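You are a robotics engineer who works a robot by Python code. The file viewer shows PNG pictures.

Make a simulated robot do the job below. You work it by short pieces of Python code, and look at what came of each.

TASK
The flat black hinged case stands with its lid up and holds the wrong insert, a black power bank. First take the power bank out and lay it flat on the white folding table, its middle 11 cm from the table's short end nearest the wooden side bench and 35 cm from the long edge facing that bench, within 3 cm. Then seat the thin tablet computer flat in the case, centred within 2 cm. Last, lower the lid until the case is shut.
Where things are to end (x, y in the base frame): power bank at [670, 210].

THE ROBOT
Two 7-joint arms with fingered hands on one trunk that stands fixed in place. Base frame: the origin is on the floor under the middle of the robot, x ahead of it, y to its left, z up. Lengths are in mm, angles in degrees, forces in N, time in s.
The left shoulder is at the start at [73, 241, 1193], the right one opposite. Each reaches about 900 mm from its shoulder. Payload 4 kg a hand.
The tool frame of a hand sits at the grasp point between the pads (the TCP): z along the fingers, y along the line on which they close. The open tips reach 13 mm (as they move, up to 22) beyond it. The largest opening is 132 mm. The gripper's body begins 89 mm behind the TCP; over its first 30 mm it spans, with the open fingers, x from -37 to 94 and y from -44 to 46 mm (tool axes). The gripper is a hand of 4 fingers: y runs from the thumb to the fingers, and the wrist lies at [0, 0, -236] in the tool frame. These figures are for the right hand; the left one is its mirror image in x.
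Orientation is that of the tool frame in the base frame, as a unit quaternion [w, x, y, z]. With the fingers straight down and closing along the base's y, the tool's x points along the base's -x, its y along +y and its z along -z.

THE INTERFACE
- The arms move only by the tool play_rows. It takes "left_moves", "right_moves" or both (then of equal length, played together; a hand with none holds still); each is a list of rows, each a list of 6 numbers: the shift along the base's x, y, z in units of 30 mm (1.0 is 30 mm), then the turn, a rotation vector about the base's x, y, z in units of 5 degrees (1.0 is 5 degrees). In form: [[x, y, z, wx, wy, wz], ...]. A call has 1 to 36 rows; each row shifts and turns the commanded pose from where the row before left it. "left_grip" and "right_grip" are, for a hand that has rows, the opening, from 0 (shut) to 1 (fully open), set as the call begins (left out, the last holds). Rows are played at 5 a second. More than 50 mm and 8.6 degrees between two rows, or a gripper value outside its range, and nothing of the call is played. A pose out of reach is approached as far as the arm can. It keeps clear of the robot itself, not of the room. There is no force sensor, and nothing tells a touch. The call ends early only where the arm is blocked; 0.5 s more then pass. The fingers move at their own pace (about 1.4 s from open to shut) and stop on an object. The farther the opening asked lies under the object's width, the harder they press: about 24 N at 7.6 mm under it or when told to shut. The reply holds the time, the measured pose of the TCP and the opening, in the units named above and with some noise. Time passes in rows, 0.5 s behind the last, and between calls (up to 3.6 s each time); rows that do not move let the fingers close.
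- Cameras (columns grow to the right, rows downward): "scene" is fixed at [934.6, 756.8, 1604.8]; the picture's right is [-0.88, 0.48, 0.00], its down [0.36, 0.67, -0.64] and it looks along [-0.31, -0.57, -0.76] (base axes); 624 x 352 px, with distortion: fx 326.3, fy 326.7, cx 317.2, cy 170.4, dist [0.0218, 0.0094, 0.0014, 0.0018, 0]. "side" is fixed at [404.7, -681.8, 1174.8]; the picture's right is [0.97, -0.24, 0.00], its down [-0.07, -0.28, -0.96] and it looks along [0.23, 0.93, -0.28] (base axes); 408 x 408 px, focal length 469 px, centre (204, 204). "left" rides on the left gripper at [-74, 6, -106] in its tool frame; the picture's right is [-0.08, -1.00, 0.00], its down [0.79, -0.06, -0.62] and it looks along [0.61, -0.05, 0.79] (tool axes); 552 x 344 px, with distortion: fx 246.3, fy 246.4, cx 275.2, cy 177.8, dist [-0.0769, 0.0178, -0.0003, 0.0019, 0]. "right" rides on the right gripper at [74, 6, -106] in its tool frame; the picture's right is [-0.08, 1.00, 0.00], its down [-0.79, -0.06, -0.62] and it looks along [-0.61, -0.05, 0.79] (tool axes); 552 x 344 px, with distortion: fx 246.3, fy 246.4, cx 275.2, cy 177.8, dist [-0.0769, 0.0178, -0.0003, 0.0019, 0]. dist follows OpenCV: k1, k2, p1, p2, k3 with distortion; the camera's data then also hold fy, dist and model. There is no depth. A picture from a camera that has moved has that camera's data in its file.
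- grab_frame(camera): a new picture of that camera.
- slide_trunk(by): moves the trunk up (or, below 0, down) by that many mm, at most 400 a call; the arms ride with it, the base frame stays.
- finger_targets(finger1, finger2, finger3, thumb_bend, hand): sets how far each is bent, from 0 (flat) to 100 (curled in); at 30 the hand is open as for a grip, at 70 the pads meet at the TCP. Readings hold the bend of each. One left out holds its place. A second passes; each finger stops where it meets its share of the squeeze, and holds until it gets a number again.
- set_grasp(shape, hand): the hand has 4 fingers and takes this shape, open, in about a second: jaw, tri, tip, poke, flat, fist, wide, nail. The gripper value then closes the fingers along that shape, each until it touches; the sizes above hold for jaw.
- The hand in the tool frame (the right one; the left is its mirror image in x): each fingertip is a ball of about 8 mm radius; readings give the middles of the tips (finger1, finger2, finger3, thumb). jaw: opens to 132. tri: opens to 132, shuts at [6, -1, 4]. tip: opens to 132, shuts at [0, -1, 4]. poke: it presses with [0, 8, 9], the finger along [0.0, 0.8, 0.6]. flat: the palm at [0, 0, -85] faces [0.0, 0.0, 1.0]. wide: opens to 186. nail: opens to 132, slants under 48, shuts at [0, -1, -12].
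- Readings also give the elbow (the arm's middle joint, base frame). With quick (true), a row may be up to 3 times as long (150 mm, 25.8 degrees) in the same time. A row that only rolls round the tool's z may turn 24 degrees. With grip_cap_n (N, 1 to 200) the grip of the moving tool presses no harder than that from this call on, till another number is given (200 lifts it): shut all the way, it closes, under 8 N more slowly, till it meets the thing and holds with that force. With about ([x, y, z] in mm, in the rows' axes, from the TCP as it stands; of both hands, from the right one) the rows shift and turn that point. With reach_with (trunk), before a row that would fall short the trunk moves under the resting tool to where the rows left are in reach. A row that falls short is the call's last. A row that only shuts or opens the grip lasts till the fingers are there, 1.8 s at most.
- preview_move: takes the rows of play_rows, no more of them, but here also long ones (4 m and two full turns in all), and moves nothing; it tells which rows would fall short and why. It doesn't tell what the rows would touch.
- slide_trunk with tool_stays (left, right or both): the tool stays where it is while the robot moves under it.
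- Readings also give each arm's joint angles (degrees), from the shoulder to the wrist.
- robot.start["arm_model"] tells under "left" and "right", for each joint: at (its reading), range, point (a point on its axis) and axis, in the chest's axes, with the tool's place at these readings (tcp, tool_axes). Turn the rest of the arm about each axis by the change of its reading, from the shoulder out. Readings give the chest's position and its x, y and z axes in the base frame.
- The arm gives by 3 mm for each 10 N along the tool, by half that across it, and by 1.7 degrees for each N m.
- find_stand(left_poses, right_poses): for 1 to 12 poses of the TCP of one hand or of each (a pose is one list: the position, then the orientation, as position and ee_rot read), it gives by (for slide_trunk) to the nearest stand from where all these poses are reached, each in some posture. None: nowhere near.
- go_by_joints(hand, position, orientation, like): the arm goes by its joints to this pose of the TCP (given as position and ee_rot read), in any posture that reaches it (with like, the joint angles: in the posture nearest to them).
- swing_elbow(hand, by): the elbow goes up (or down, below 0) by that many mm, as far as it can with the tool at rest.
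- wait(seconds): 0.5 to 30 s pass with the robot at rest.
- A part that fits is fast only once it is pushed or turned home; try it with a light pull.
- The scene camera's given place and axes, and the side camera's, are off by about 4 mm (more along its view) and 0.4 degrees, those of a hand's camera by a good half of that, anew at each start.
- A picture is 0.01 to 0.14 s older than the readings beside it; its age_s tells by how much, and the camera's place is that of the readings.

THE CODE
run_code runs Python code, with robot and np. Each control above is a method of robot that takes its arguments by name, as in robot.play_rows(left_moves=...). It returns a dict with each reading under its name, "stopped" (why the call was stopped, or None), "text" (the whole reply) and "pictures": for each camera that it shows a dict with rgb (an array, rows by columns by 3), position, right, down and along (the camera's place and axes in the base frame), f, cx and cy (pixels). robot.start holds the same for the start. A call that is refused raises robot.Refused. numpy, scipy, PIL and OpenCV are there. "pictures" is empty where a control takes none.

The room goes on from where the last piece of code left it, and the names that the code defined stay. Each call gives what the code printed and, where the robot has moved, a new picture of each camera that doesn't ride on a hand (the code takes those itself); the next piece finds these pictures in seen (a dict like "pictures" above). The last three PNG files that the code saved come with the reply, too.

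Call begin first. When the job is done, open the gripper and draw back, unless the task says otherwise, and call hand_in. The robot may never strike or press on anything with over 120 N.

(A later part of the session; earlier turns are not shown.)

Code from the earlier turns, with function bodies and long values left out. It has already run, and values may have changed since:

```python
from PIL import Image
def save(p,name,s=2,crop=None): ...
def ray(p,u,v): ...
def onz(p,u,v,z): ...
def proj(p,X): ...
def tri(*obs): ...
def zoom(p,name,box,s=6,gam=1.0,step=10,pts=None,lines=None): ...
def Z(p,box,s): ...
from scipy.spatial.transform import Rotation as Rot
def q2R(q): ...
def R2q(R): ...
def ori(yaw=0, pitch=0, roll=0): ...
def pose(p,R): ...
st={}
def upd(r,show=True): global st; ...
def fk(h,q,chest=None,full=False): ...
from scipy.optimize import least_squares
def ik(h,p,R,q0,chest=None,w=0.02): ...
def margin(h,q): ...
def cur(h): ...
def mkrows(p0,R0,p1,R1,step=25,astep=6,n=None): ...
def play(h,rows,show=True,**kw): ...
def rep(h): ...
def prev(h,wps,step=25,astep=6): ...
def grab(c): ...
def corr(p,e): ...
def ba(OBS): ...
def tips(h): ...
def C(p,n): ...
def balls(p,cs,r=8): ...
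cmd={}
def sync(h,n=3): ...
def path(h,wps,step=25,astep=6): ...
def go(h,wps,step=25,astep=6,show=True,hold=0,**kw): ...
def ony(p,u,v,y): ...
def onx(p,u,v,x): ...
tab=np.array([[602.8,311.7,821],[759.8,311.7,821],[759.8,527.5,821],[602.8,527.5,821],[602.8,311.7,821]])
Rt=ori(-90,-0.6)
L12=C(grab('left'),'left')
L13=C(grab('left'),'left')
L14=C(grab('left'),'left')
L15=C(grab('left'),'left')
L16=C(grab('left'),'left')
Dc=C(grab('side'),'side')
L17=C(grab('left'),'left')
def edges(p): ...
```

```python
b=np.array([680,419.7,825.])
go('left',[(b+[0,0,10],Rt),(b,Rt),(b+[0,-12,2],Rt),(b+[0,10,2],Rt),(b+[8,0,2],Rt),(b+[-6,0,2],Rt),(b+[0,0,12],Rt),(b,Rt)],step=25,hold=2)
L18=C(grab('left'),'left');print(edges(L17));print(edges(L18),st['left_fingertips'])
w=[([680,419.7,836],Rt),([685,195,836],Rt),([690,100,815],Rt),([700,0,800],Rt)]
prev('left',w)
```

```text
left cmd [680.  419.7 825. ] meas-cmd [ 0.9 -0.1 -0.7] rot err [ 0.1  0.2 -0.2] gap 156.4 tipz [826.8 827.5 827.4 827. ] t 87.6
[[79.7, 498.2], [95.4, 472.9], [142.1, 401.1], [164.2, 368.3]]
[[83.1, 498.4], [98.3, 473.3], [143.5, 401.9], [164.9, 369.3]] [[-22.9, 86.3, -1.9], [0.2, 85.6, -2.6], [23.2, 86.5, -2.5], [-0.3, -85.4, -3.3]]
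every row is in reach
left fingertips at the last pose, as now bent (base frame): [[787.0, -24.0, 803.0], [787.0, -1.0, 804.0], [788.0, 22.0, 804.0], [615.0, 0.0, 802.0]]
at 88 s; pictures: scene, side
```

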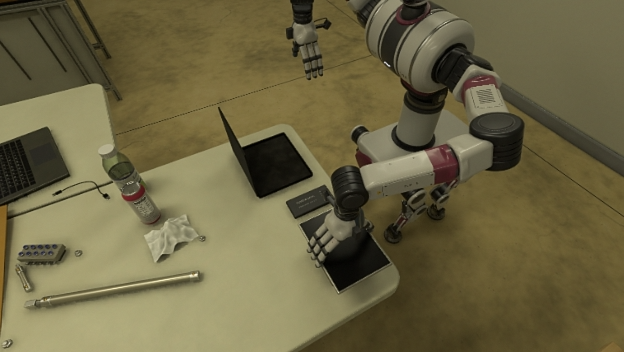

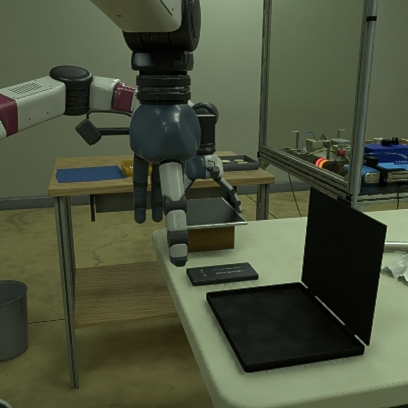

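```python
L19=C(grab('left'),'left')
def toolcam():
    p,R=cur('left');Ri=R.inv();q=dict(L19)
    q['position']=Ri.apply(L19['position']-p)
    for k in('right','down','along'):q[k]=Ri.apply(L19[k])
    return q
TC=toolcam();print(TC['position'])
def plane(p):
    e=edges(p);out=[]
    for v,(l,r) in zip((10,60,200,260),e):
        a=onz(TC,l,v,0);b=onz(TC,r,v,0);o=TC['position']
        s=151.3/abs(a[1]-b[1]);a=o+(a-o)*s;b=o+(b-o)*s
        out.append(((a+b)/2).round(1).tolist())
    return out
for n,p in (('L13',L13),('L14',L14),('L15',L15),('L17',L17),('L18',L18),('L19',L19)):print(n,plane(p))
def two(ps,box,s,name,gam=.7):
    ims=[]
    for p in ps: zoom(p,'/tmp/t.png',box,s,gam,10);ims.append(Image.open('/tmp/t.png').copy())
    c=Image.new('RGB',(sum(i.width for i in ims),ims[0].height));x=0
    for i in ims:c.paste(i,(x,0));x+=i.width
    c.save(name)
two([L14,L17,L19],(50,90,150,220),5,'a.png');two([L14,L17,L19],(390,140,490,230),5,'b.png')
```

```text
[ -76.23626249    6.83047892 -106.14670967]
L13 [[-73.0, 1.6, -7.8], [-56.5, 1.6, -7.8], [17.5, 1.5, -7.9], [76.5, 1.5, -8.0]]
L14 [[-72.9, 1.7, -7.2], [-56.4, 1.7, -7.2], [18.1, 1.6, -7.3], [77.9, 1.6, -7.1]]
L15 [[-72.7, 1.9, -4.2], [-55.6, 1.9, -4.2], [20.9, 2.0, -4.4], [82.0, 2.0, -4.4]]
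L17 [[-72.7, 1.6, -3.4], [-55.5, 1.7, -3.4], [21.6, 1.7, -3.6], [83.0, 1.8, -3.8]]
L18 [[-72.7, 0.9, -2.6], [-55.4, 0.9, -2.7], [21.8, 1.0, -3.4], [82.7, 1.2, -3.9]]
L19 [[-72.7, 0.9, -2.6], [-55.4, 0.9, -2.7], [21.8, 1.0, -3.4], [82.7, 1.2, -3.9]]
at 88 s; pictures: a.png, t.png, b.png
```

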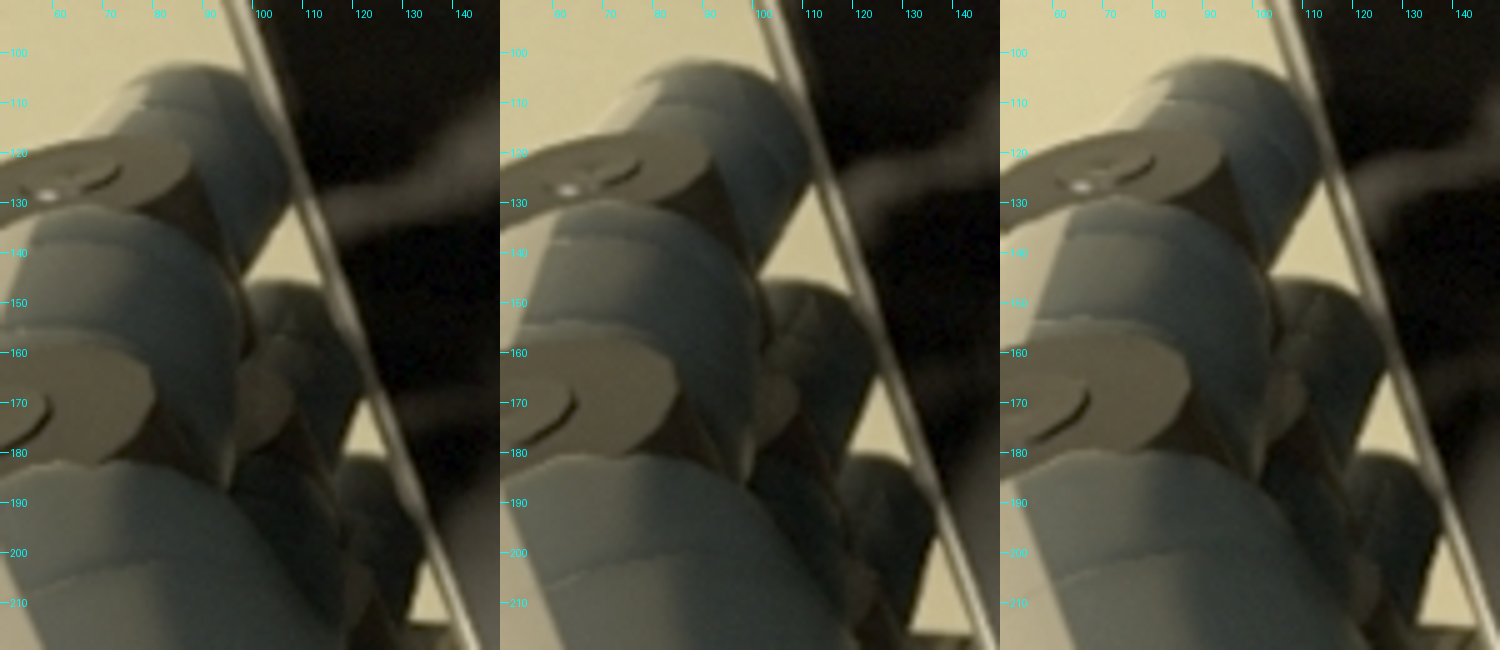

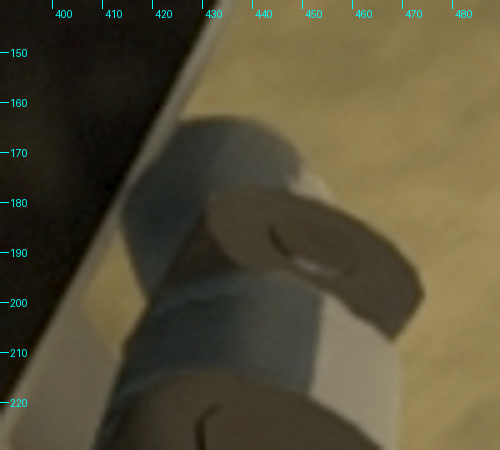

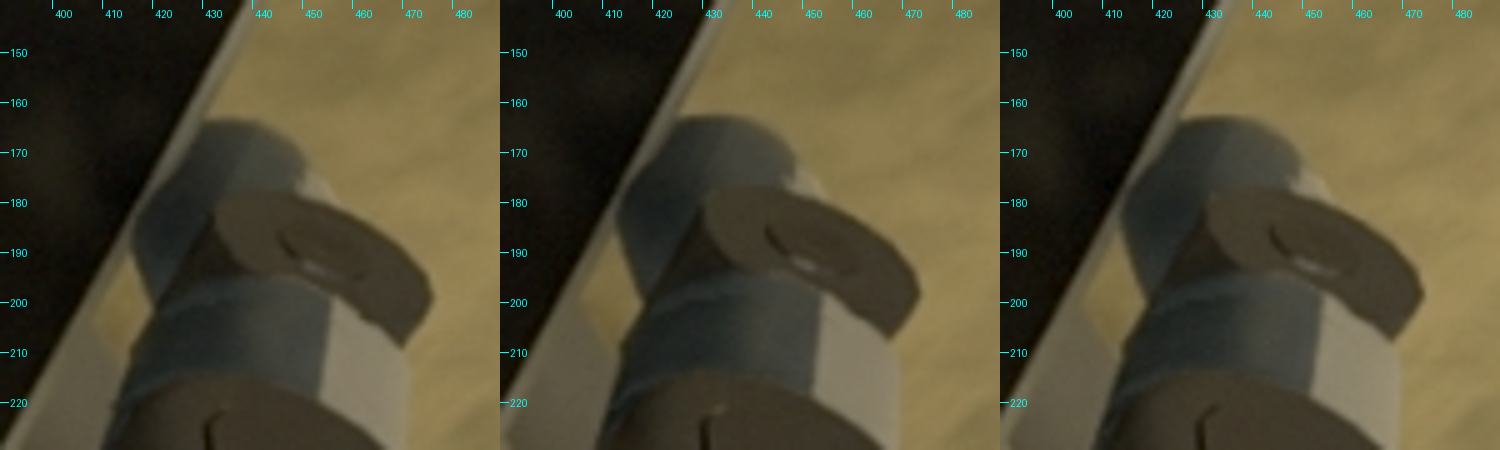

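```python
def smooth(h,wps,vmax=12):
    p,R=cmd[h];P=np.array([p]+[np.array(w,float) for w in wps]);s=np.r_[0,np.cumsum(np.linalg.norm(np.diff(P,axis=0),axis=1))]
    n=int(np.ceil(s[-1]/vmax*np.pi/2));t=(1-np.cos(np.linspace(0,np.pi,n+1)))/2*s[-1]
    return [(np.array([np.interp(a,s,P[:,k]) for k in range(3)]),R) for a in t[1:]]
go('left',smooth('left',[[680,415,833],[683,330,833]],10),hold=1)
a=plane(C(grab('left'),'left'));print(a)
if max(x[2] for x in a)<-1.8:
    go('left',smooth('left',[[688,230,832],[692,190,795],[696,150,786]],12),hold=1)
    a=plane(C(grab('left'),'left'));print(a)
    go('left',smooth('left',[[700,60,786],[706,-0.5,782]],12),hold=1)
L20=C(grab('left'),'left');print(plane(L20),st['left_fingertips'])
zoom(L20,'a.png',(0,0,552,344),3,0.45,20)
Dc=C(grab('side'),'side');zoom(Dc,'b.png',(195,230,385,380),7,0.5,20)
```

```text
left cmd [683. 330. 833.] meas-cmd [ 0.8  1.2 -0.5] rot err [ 0.1  0.2 -0.2] gap 156.4 tipz [835.9 835.7 836.5 835.2] t 91.1
[[-72.7, 1.6, -3.3], [-55.4, 1.6, -3.2], [22.2, 1.7, -3.0], [84.3, 1.9, -2.9]]
left cmd [696. 150. 786.] meas-cmd [ 1.9  1.9 -1.8] rot err [ 0.2  0.1 -0.2] gap 141.0 tipz [782.7 782.7 782.7 783.6] t 96.5
[[-72.7, 3.1, -4.9], [-55.7, 4.7, -5.1], [21.2, 4.7, -4.2], [87.9, 2.9, -0.6]]
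left cmd [ 7.06e+02 -5.00e-01  7.82e+02] meas-cmd [1.3 1.1 0. ] rot err [ 0.1  0.  -0.2] gap 141.0 tipz [780.6 780.6 780.6 781.3] t 101.0
[[-72.7, 3.3, -5.1], [-56.0, 4.4, -6.6], [19.7, 3.7, -5.7], [87.3, 1.1, -0.9]] [[-22.7, 79.0, 2.1], [0.3, 79.4, 2.2], [22.6, 79.0, 2.2], [0.7, -80.7, -0.1]]
at 101 s; pictures: scene, side, a.png, b.png
```

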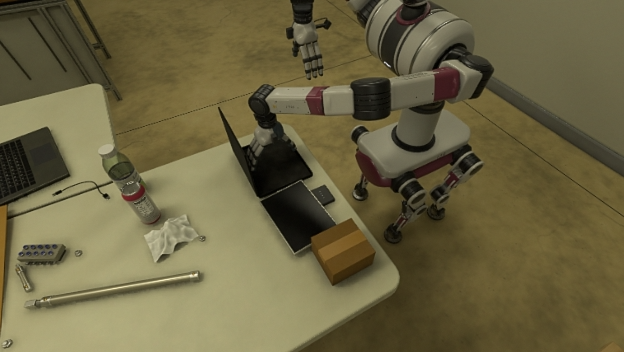

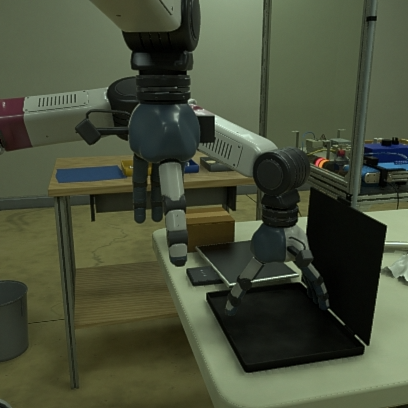

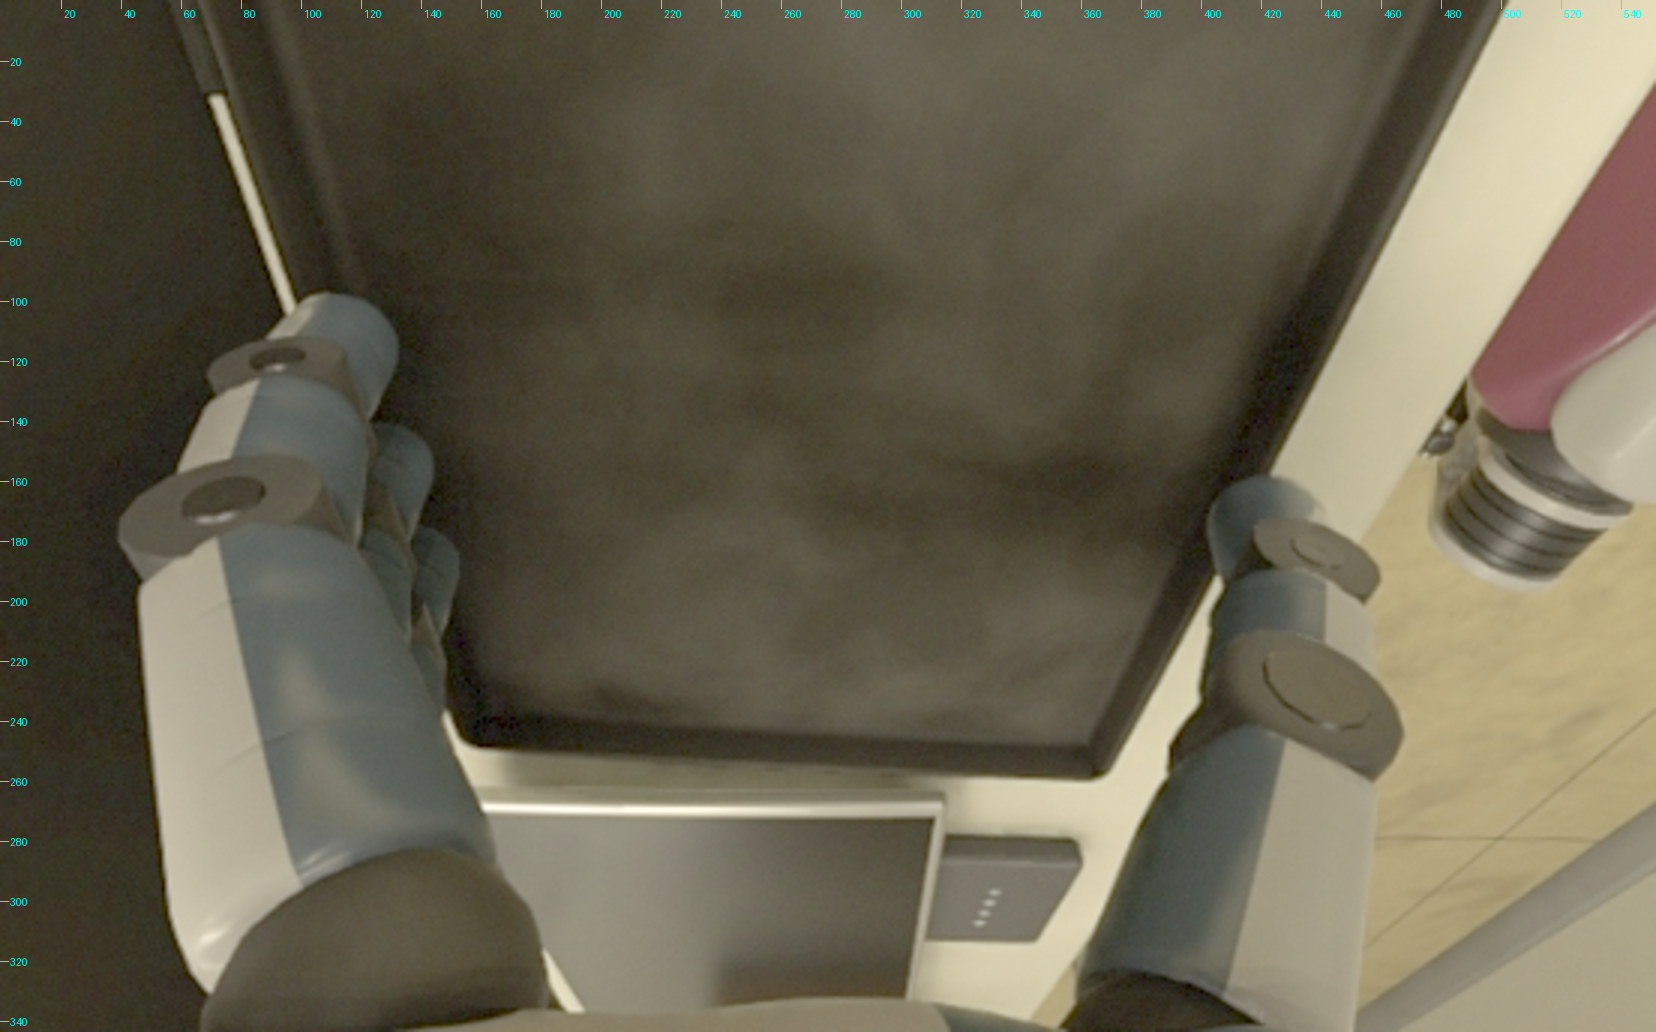

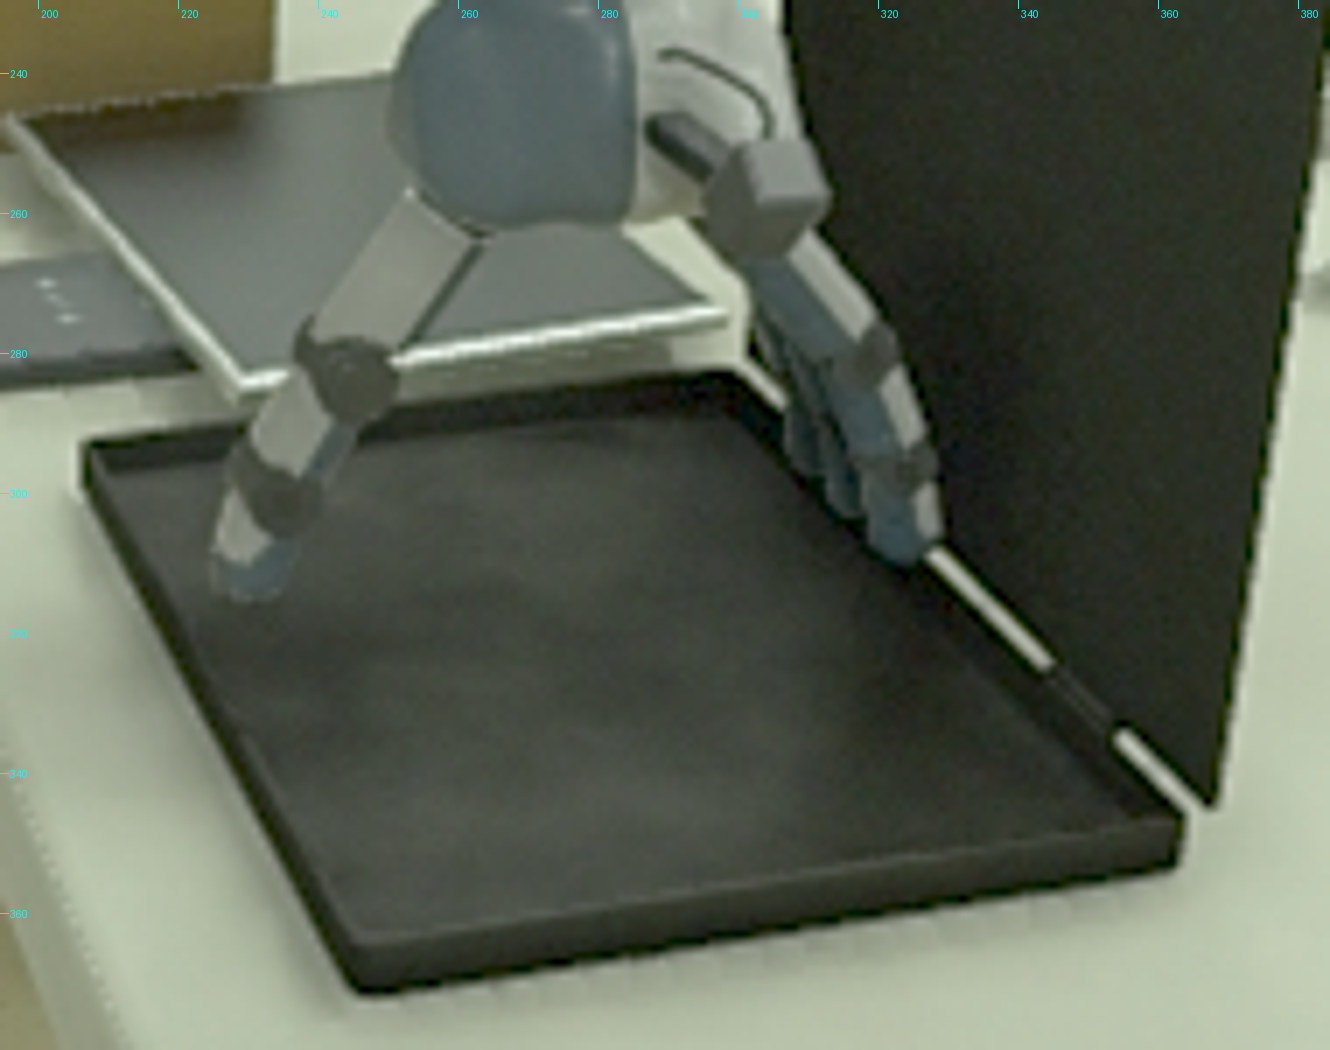

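```python
go('left',[([690,10,850],ori(-90)),([700,130,880],ori(-90))],step=20,hold=1)
La=C(grab('left'),'left')
Da=C(grab('side'),'side');Sa=C(grab('scene'),'scene')
go('left',[([720,215,900],ori(-90))],step=20,hold=1)
Lb=C(grab('left'),'left')
zoom(La,'a.png',(100,0,460,344),4,0.7,20)
zoom(Lb,'b.png',(100,0,460,344),4,0.7,20)
zoom(Da,'c.png',(160,190,320,310),9,0.7,10)
```

```text
left cmd [700. 130. 880.] meas-cmd [0.9 0.1 0.2] rot err [-0.2 -0.1 -0.2] gap 141.0 tipz [878.3 878.1 878.  880.2] t 103.6
left cmd [720. 215. 900.] meas-cmd [ 1.   0.8 -1. ] rot err [-0.1  0.1 -0.2] gap 141.0 tipz [896.8 896.7 896.7 899.2] t 105.1
at 105 s; pictures: scene, side, a.png, b.png, c.png
```

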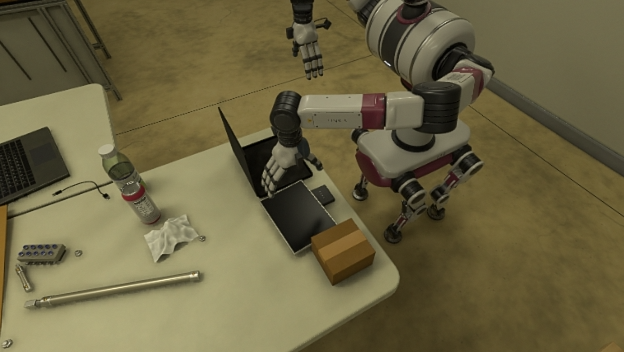

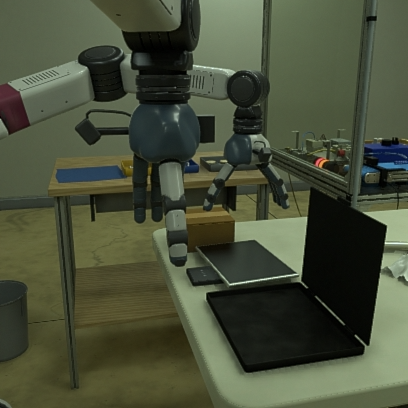

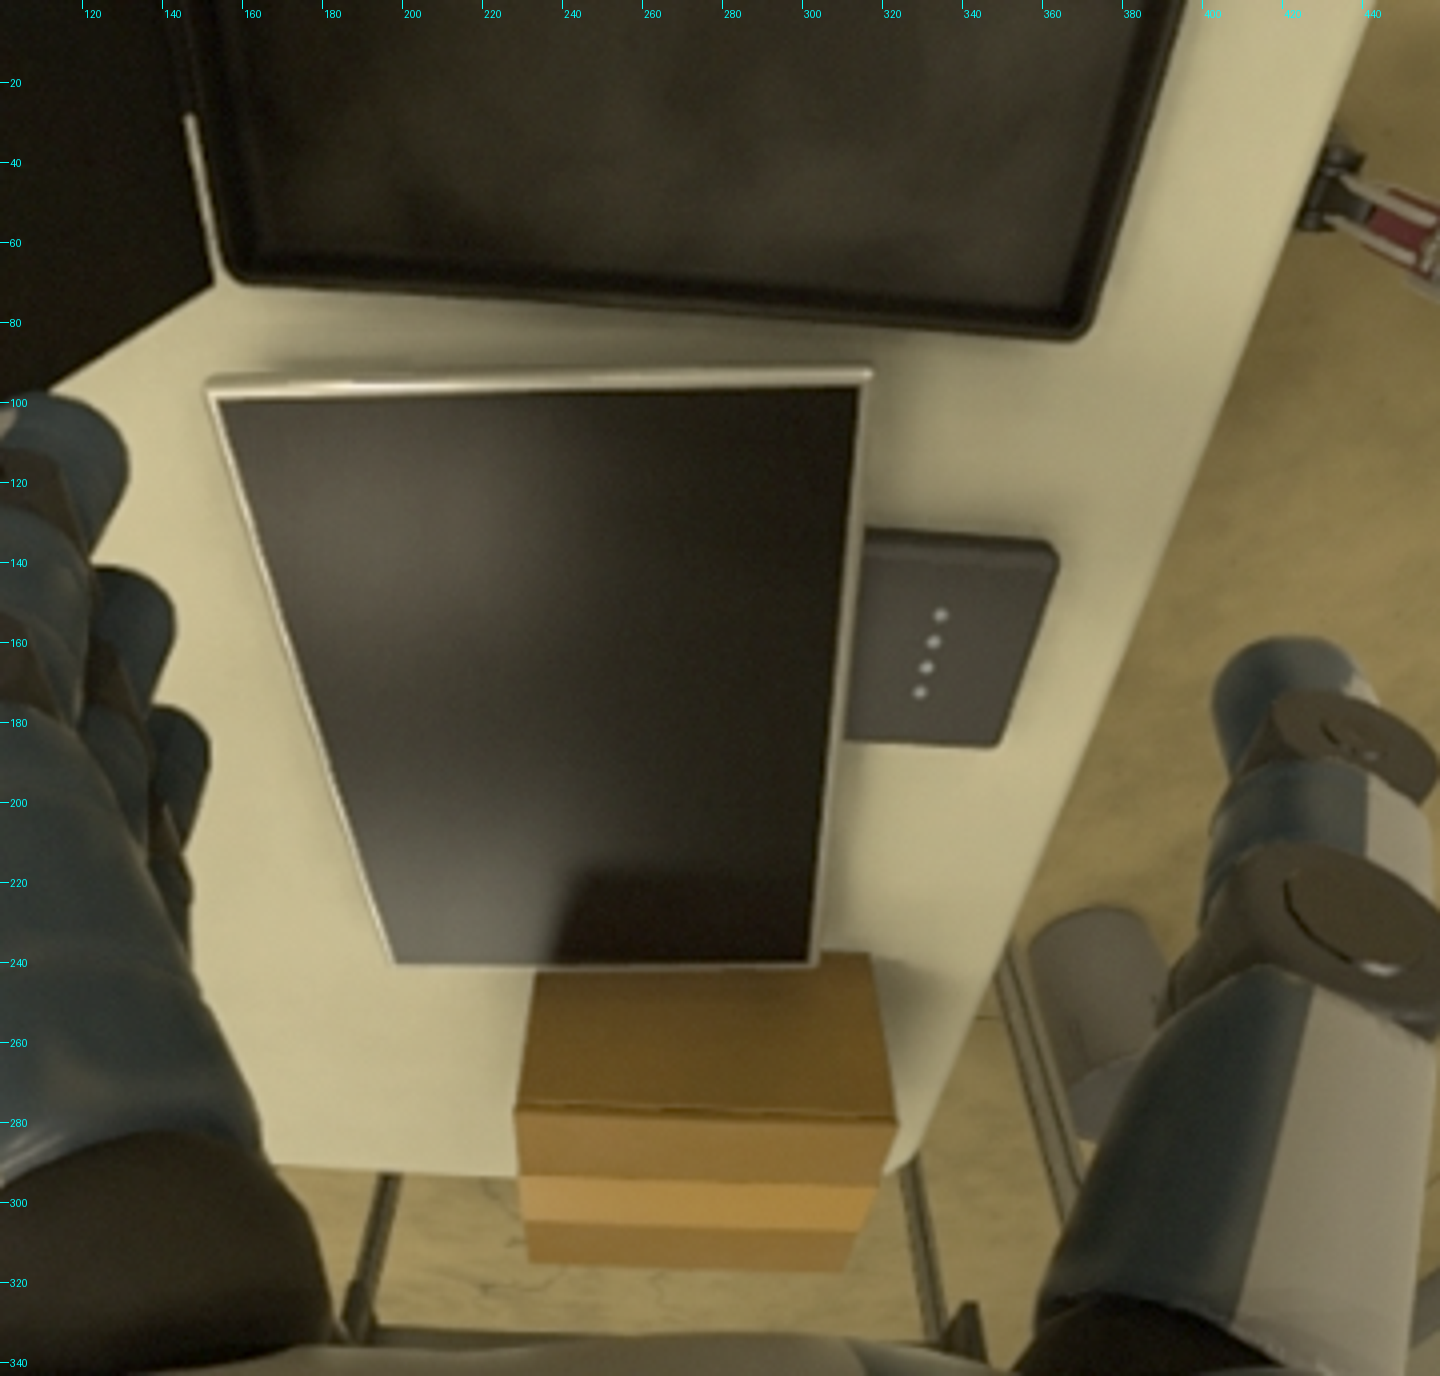

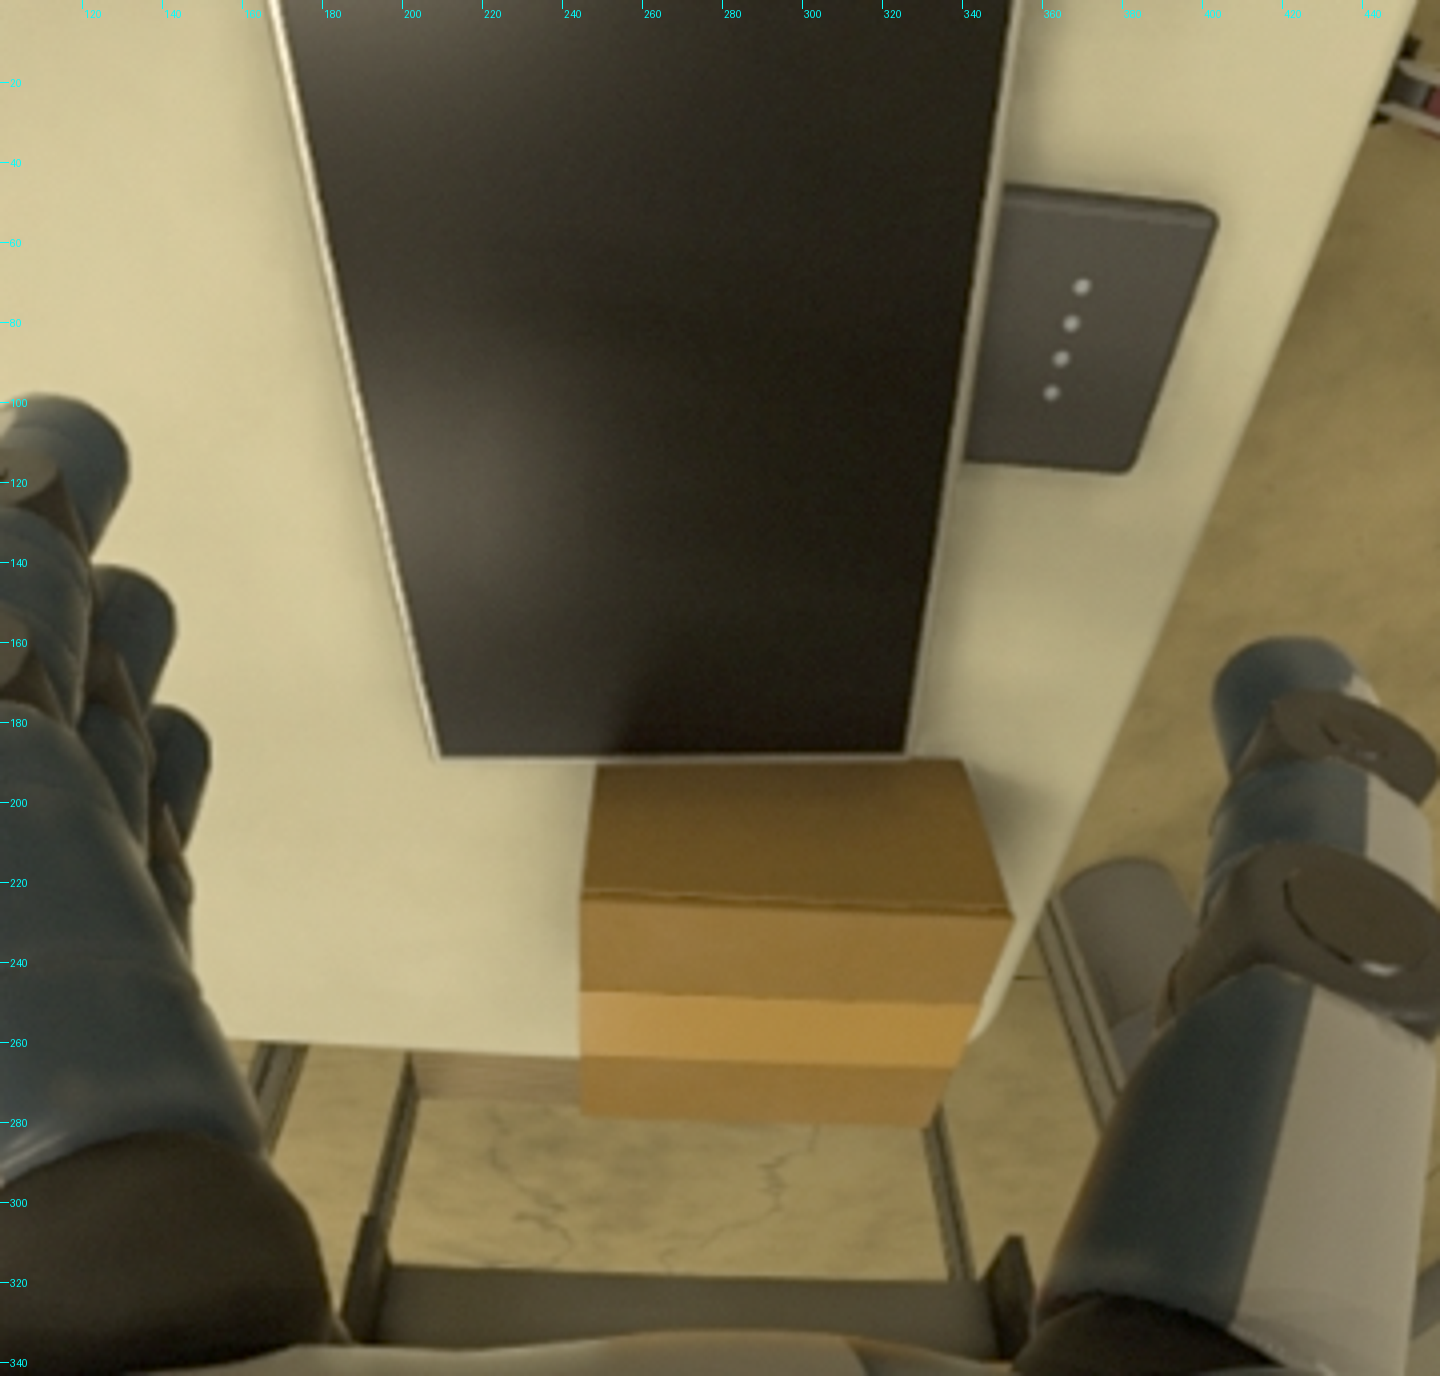

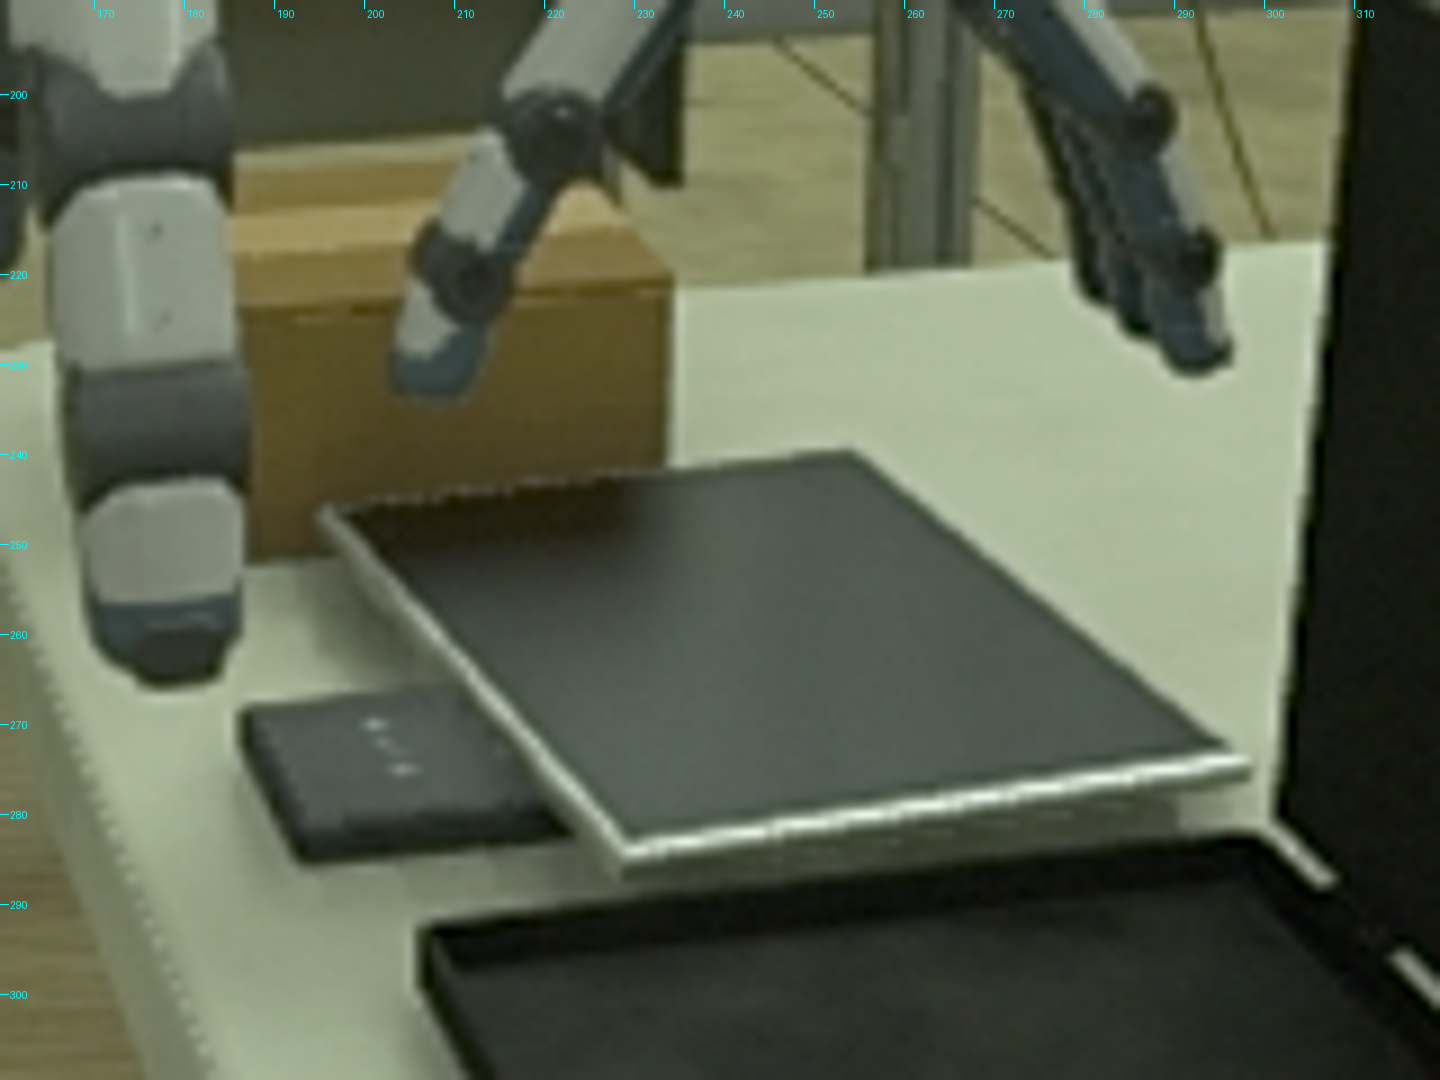

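```python
la=Z(La,(100,0),4);lb=Z(Lb,(100,0),4);da=Z(Da,(160,190),9)
print('dots',[tri(la(*a),lb(*b))[0].tolist() for a,b in zip([(941,615),(934,642),(927,667),(920,692)],[(1082,286),(1071,323),(1061,358),(1051,393)])])
print('box top',tri(la(514,1107),lb(581,892),da(675,275)),tri(la(897,1122),lb(1013,913)))
SW,SL=151.3,210
loc=dict(BR=[SW/2,-SL/2,0],FR=[-SW/2,-SL/2,0],FL=[-SW/2,SL/2,0],BL=[SW/2,SL/2,0])
def fit(obs,x0=(730,240,765,0,0,0)):
    def f(x):
        R=Rot.from_rotvec(x[3:],degrees=True)
        return np.concatenate([proj(p,x[:3]+R.apply(loc[k]))[0]-[u,v] for k,(p,u,v) in obs])
    s=least_squares(f,np.array(x0,float));print(s.x.round(1),'rms',np.sqrt(np.mean(s.fun**2)).round(2));return s.x
oa=[('BR',la(217,402)),('FR',la(861,384)),('FL',la(809,961)),('BL',la(397,963))]
ob=[('FL',lb(906,752)),('BL',lb(441,755))]
od=[('BR',da(1233,748)),('FR',da(628,843)),('FL',da(330,508)),('BL',da(850,452))]
fit(oa);fit(oa+ob);T=fit(oa+ob+od)
```

```text
dots [[629.6, 197.2, 756.0], [629.6, 206.3, 755.8], [629.6, 215.3, 755.4], [629.5, 224.7, 755.0]]
box top (array([746.4, 359.5, 814.7]), [0.6, 0.3, 0.7]) (array([619. , 358.8, 815.5]), [0.4, 0.4])
[ 7.307e+02  2.440e+02  7.622e+02  2.000e-01 -3.000e-01  4.900e+00] rms 0.25
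[7.307e+02 2.439e+02 7.625e+02 2.000e-01 1.000e-01 5.000e+00] rms 0.32
[7.306e+02 2.439e+02 7.627e+02 0.000e+00 1.000e-01 5.000e+00] rms 0.35
at 105 s; pictures: none, as the robot has not moved
```

```python
r=upd(robot.finger_targets(finger1=45,finger2=45,finger3=45,thumb_bend=0,hand='left'),False);print(st['left_fingertips'],st['left_bend'])
ft=np.array(st['left_fingertips'])[:3].mean(0)
def tcp_for(tip,R,ft): return np.array(tip,float)-R.apply(ft)
def tabpt(T,lx,ly,z): 
    a=np.radians(T[5]);return np.array([T[0]+lx*np.cos(a)-ly*np.sin(a),T[1]+lx*np.sin(a)+ly*np.cos(a),z])
Rp=ori(-85,2)
p0=tcp_for(tabpt(T,78.5+8+10,14,758.5),Rp,ft);print(p0)
w=[(p0+[-10,0,80],Rp),(p0+[0,0,25],Rp),(p0,Rp)]
prev('left',w)
go('left',w,step=15,hold=1);print(tips('left').round(1))
La=C(grab('left'),'left');zoom(La,'a.png',(0,0,552,344),2,0.7,20,lines=[[tabpt(T,a*78.5,b*108,761) for a,b in((1,-1),(1,1),(-1,1),(-1,-1))]])
Da=C(grab('side'),'side');zoom(Da,'c.png',(160,190,320,310),7,0.7,10)
```

```text
[[-23.3, 56.5, 6.1], [0.4, 55.7, 6.0], [22.9, 53.2, 5.7], [0.5, -94.5, -8.7]] [41.0, 41.0, 43.0, 31.0]
[770.80010081 261.43550397 766.34652261]
every row is in reach
left fingertips at the last pose, as now bent (base frame): [[828.0, 243.0, 758.0], [826.0, 266.0, 758.0], [822.0, 289.0, 758.0], [678.0, 254.0, 777.0]]
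left cmd [770.8 261.4 766.3] meas-cmd [ 1.2 -0.5 -1.3] rot err [-0.2 -0.1  0. ] gap 133.2 tipz [758.  758.3 758.4 776.7] t 109.4
[[822.9 242.4 758. ]
 [820.7 265.4 758.3]
 [818.6 287.7 758.4]
 [675.8 252.4 776.7]]
at 109 s; pictures: scene, side, a.png, c.png
```

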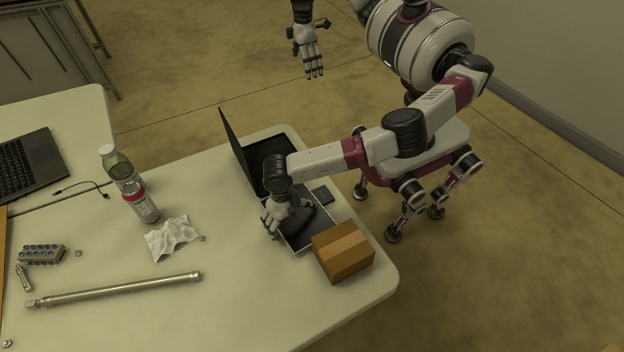

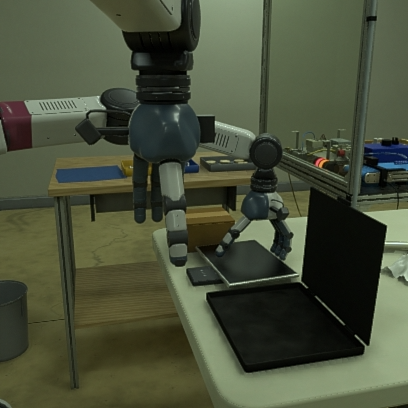

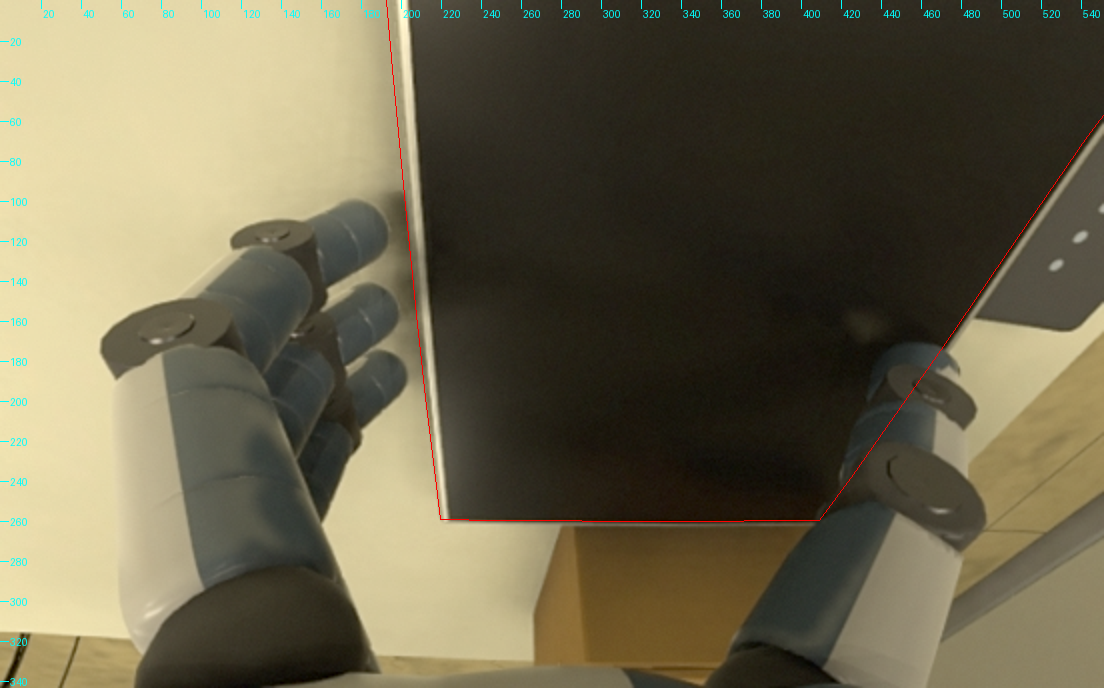

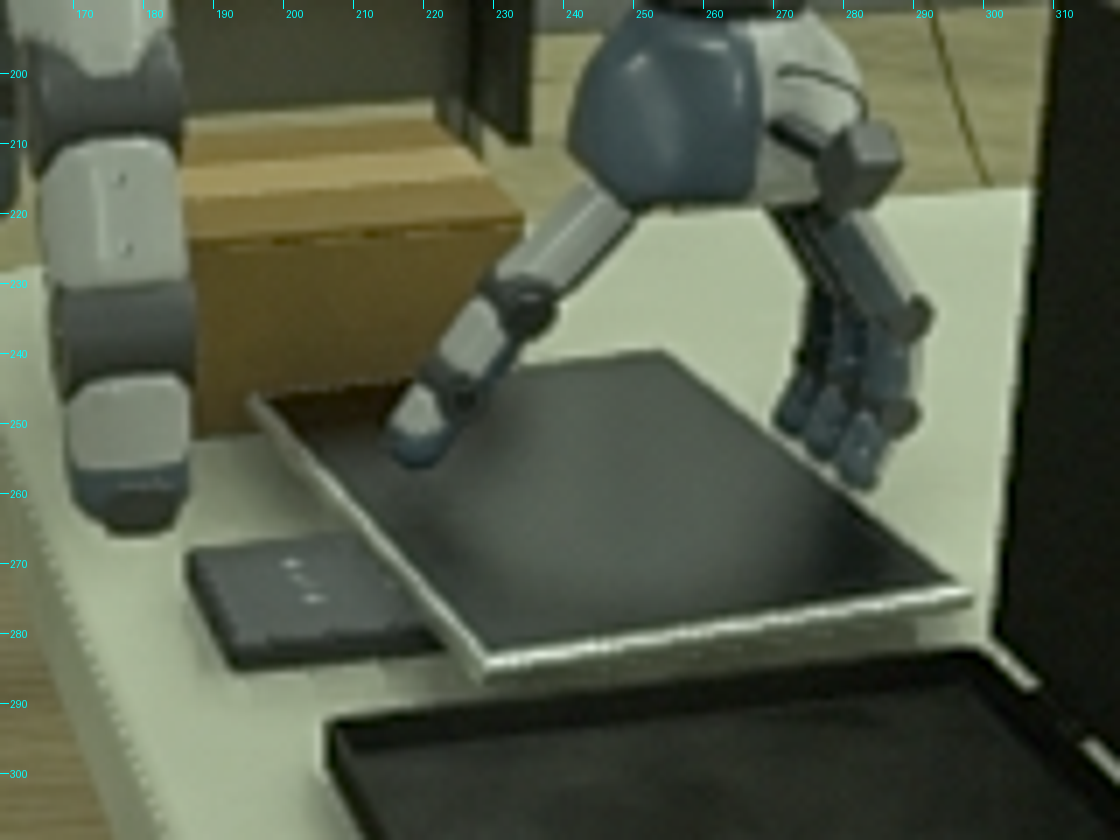

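```python
ft=np.array(st['left_fingertips'])[:3].mean(0)
w=[(tcp_for([814,262,758.5],Rp,ft),Rp),(tcp_for([786,253,758.5],ori(-87.5,2),ft),ori(-87.5,2))]
go('left',w,step=4,hold=1);print(tips('left').round(1))
La=C(grab('left'),'left');zoom(La,'a.png',(0,0,552,344),2,0.7,20)
Da=C(grab('side'),'side');zoom(Da,'c.png',(160,190,320,310),7,0.7,10)
```

```text
left cmd [737.1 250.9 765.3] meas-cmd [-0.7 -1.3 -0.2] rot err [ 0.1 -0.1 -0.2] gap 130.4 tipz [757.4 758.4 757.6 778.5] t 112.1
[[782.9 228.9 757.4]
 [786.4 251.8 758.4]
 [781.5 274.5 757.6]
 [639.7 246.1 778.5]]
at 112 s; pictures: scene, side, a.png, c.png
```

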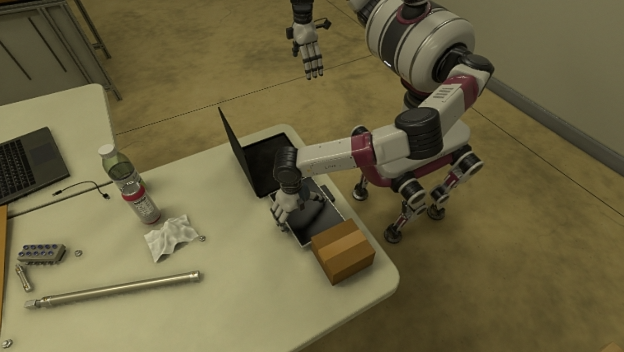

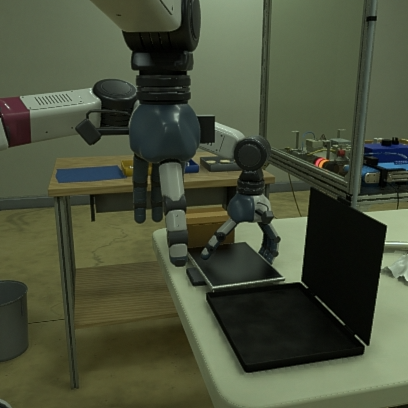

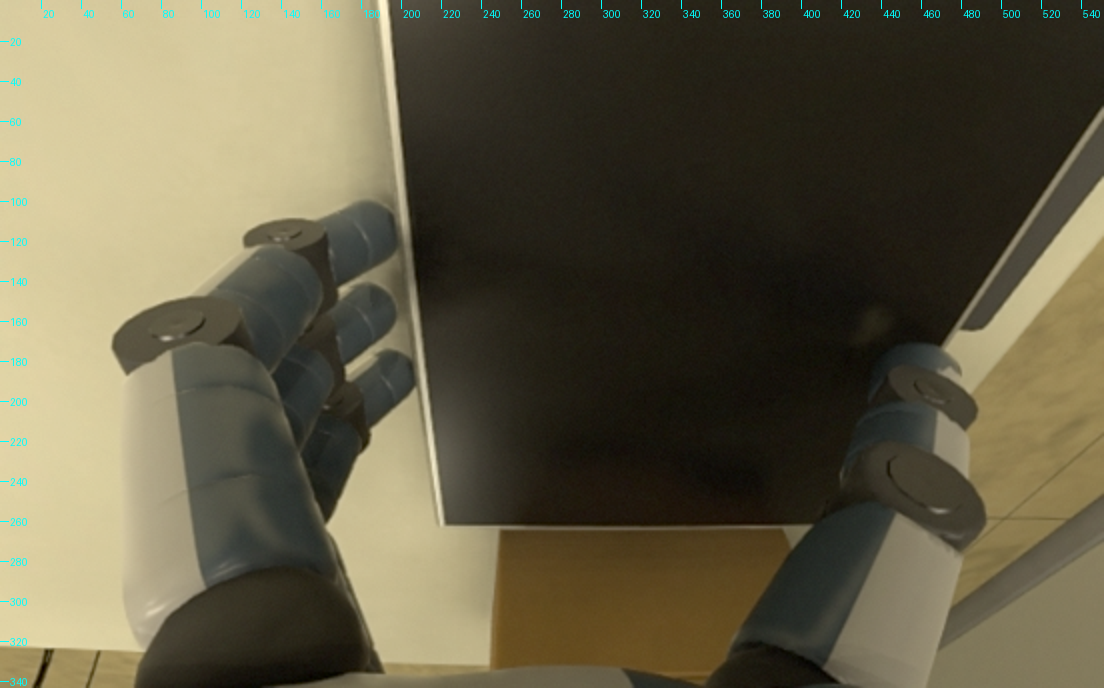

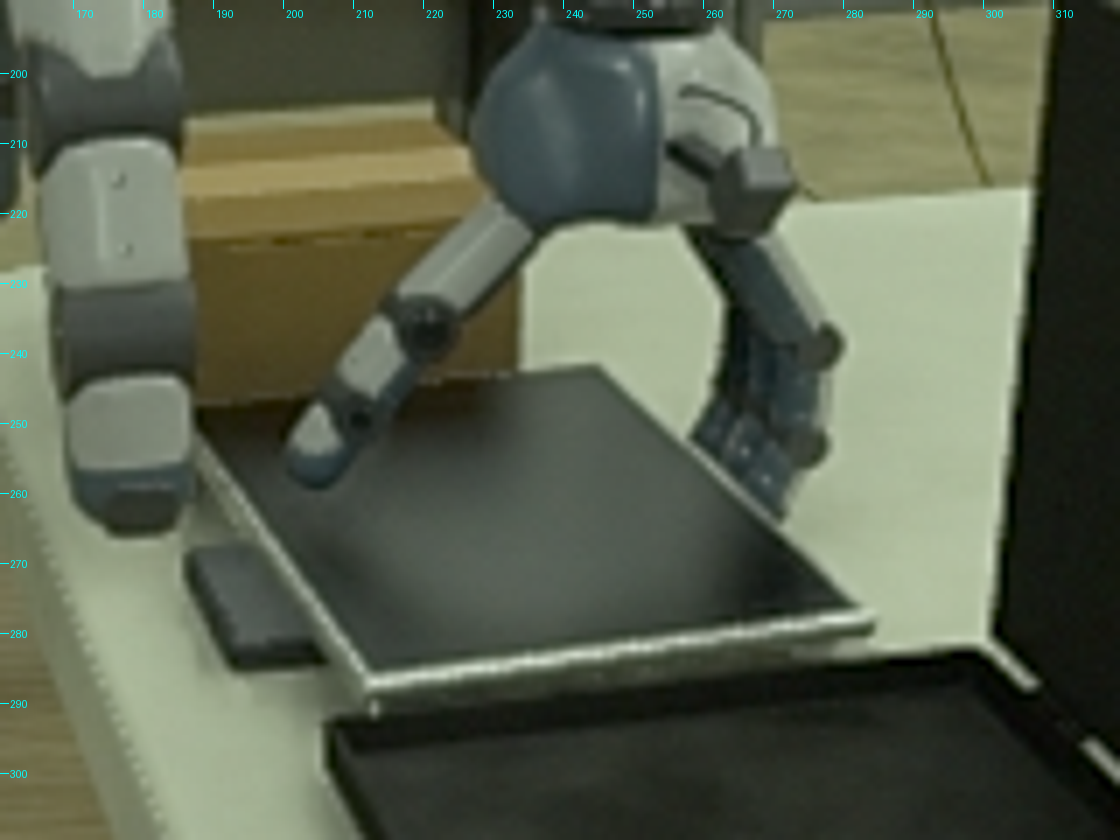

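```python
w=[(tcp_for([762,252,758.5],ori(-90,2),ft),ori(-90,2))]
go('left',w,step=4,hold=1);print(tips('left').round(1))
p,R=cmd['left']
go('left',[(p+[10,0,0],R),(p+[12,0,30],R)],step=8)
go('left',[([675,140,870],ori(-90))],step=20,hold=1)
upd(robot.set_grasp(shape='wide',hand='left'),False)
La=C(grab('left'),'left');zoom(La,'a.png',(100,0,460,344),4,0.7,20)
Da=C(grab('side'),'side');zoom(Da,'c.png',(160,190,320,310),7,0.7,10)
```

```text
left cmd [713.1 252.  765.3] meas-cmd [ 0.7 -0.2 -0.8] rot err [-0.3 -0.1 -0.2] gap 134.3 tipz [757.9 757.8 758.3 777.2] t 114.3
[[765.  228.4 757.9]
 [763.8 251.8 757.8]
 [764.2 274.5 758.3]
 [619.2 252.2 777.2]]
left cmd [725.1 252.  795.3] meas-cmd [ 0.6 -1.8  0.7] rot err [-0.3 -0.1 -0.2] gap 132.7 tipz [788.9 789.5 789.8 808.7] t 115.9
left cmd [675. 140. 870.] meas-cmd [ 0.3 -0.4 -1.2] rot err [ 0.1  0.1 -0.1] gap 132.7 tipz [863.1 863.9 864.4 878.4] t 118.1
at 119 s; pictures: scene, side, a.png, c.png
```

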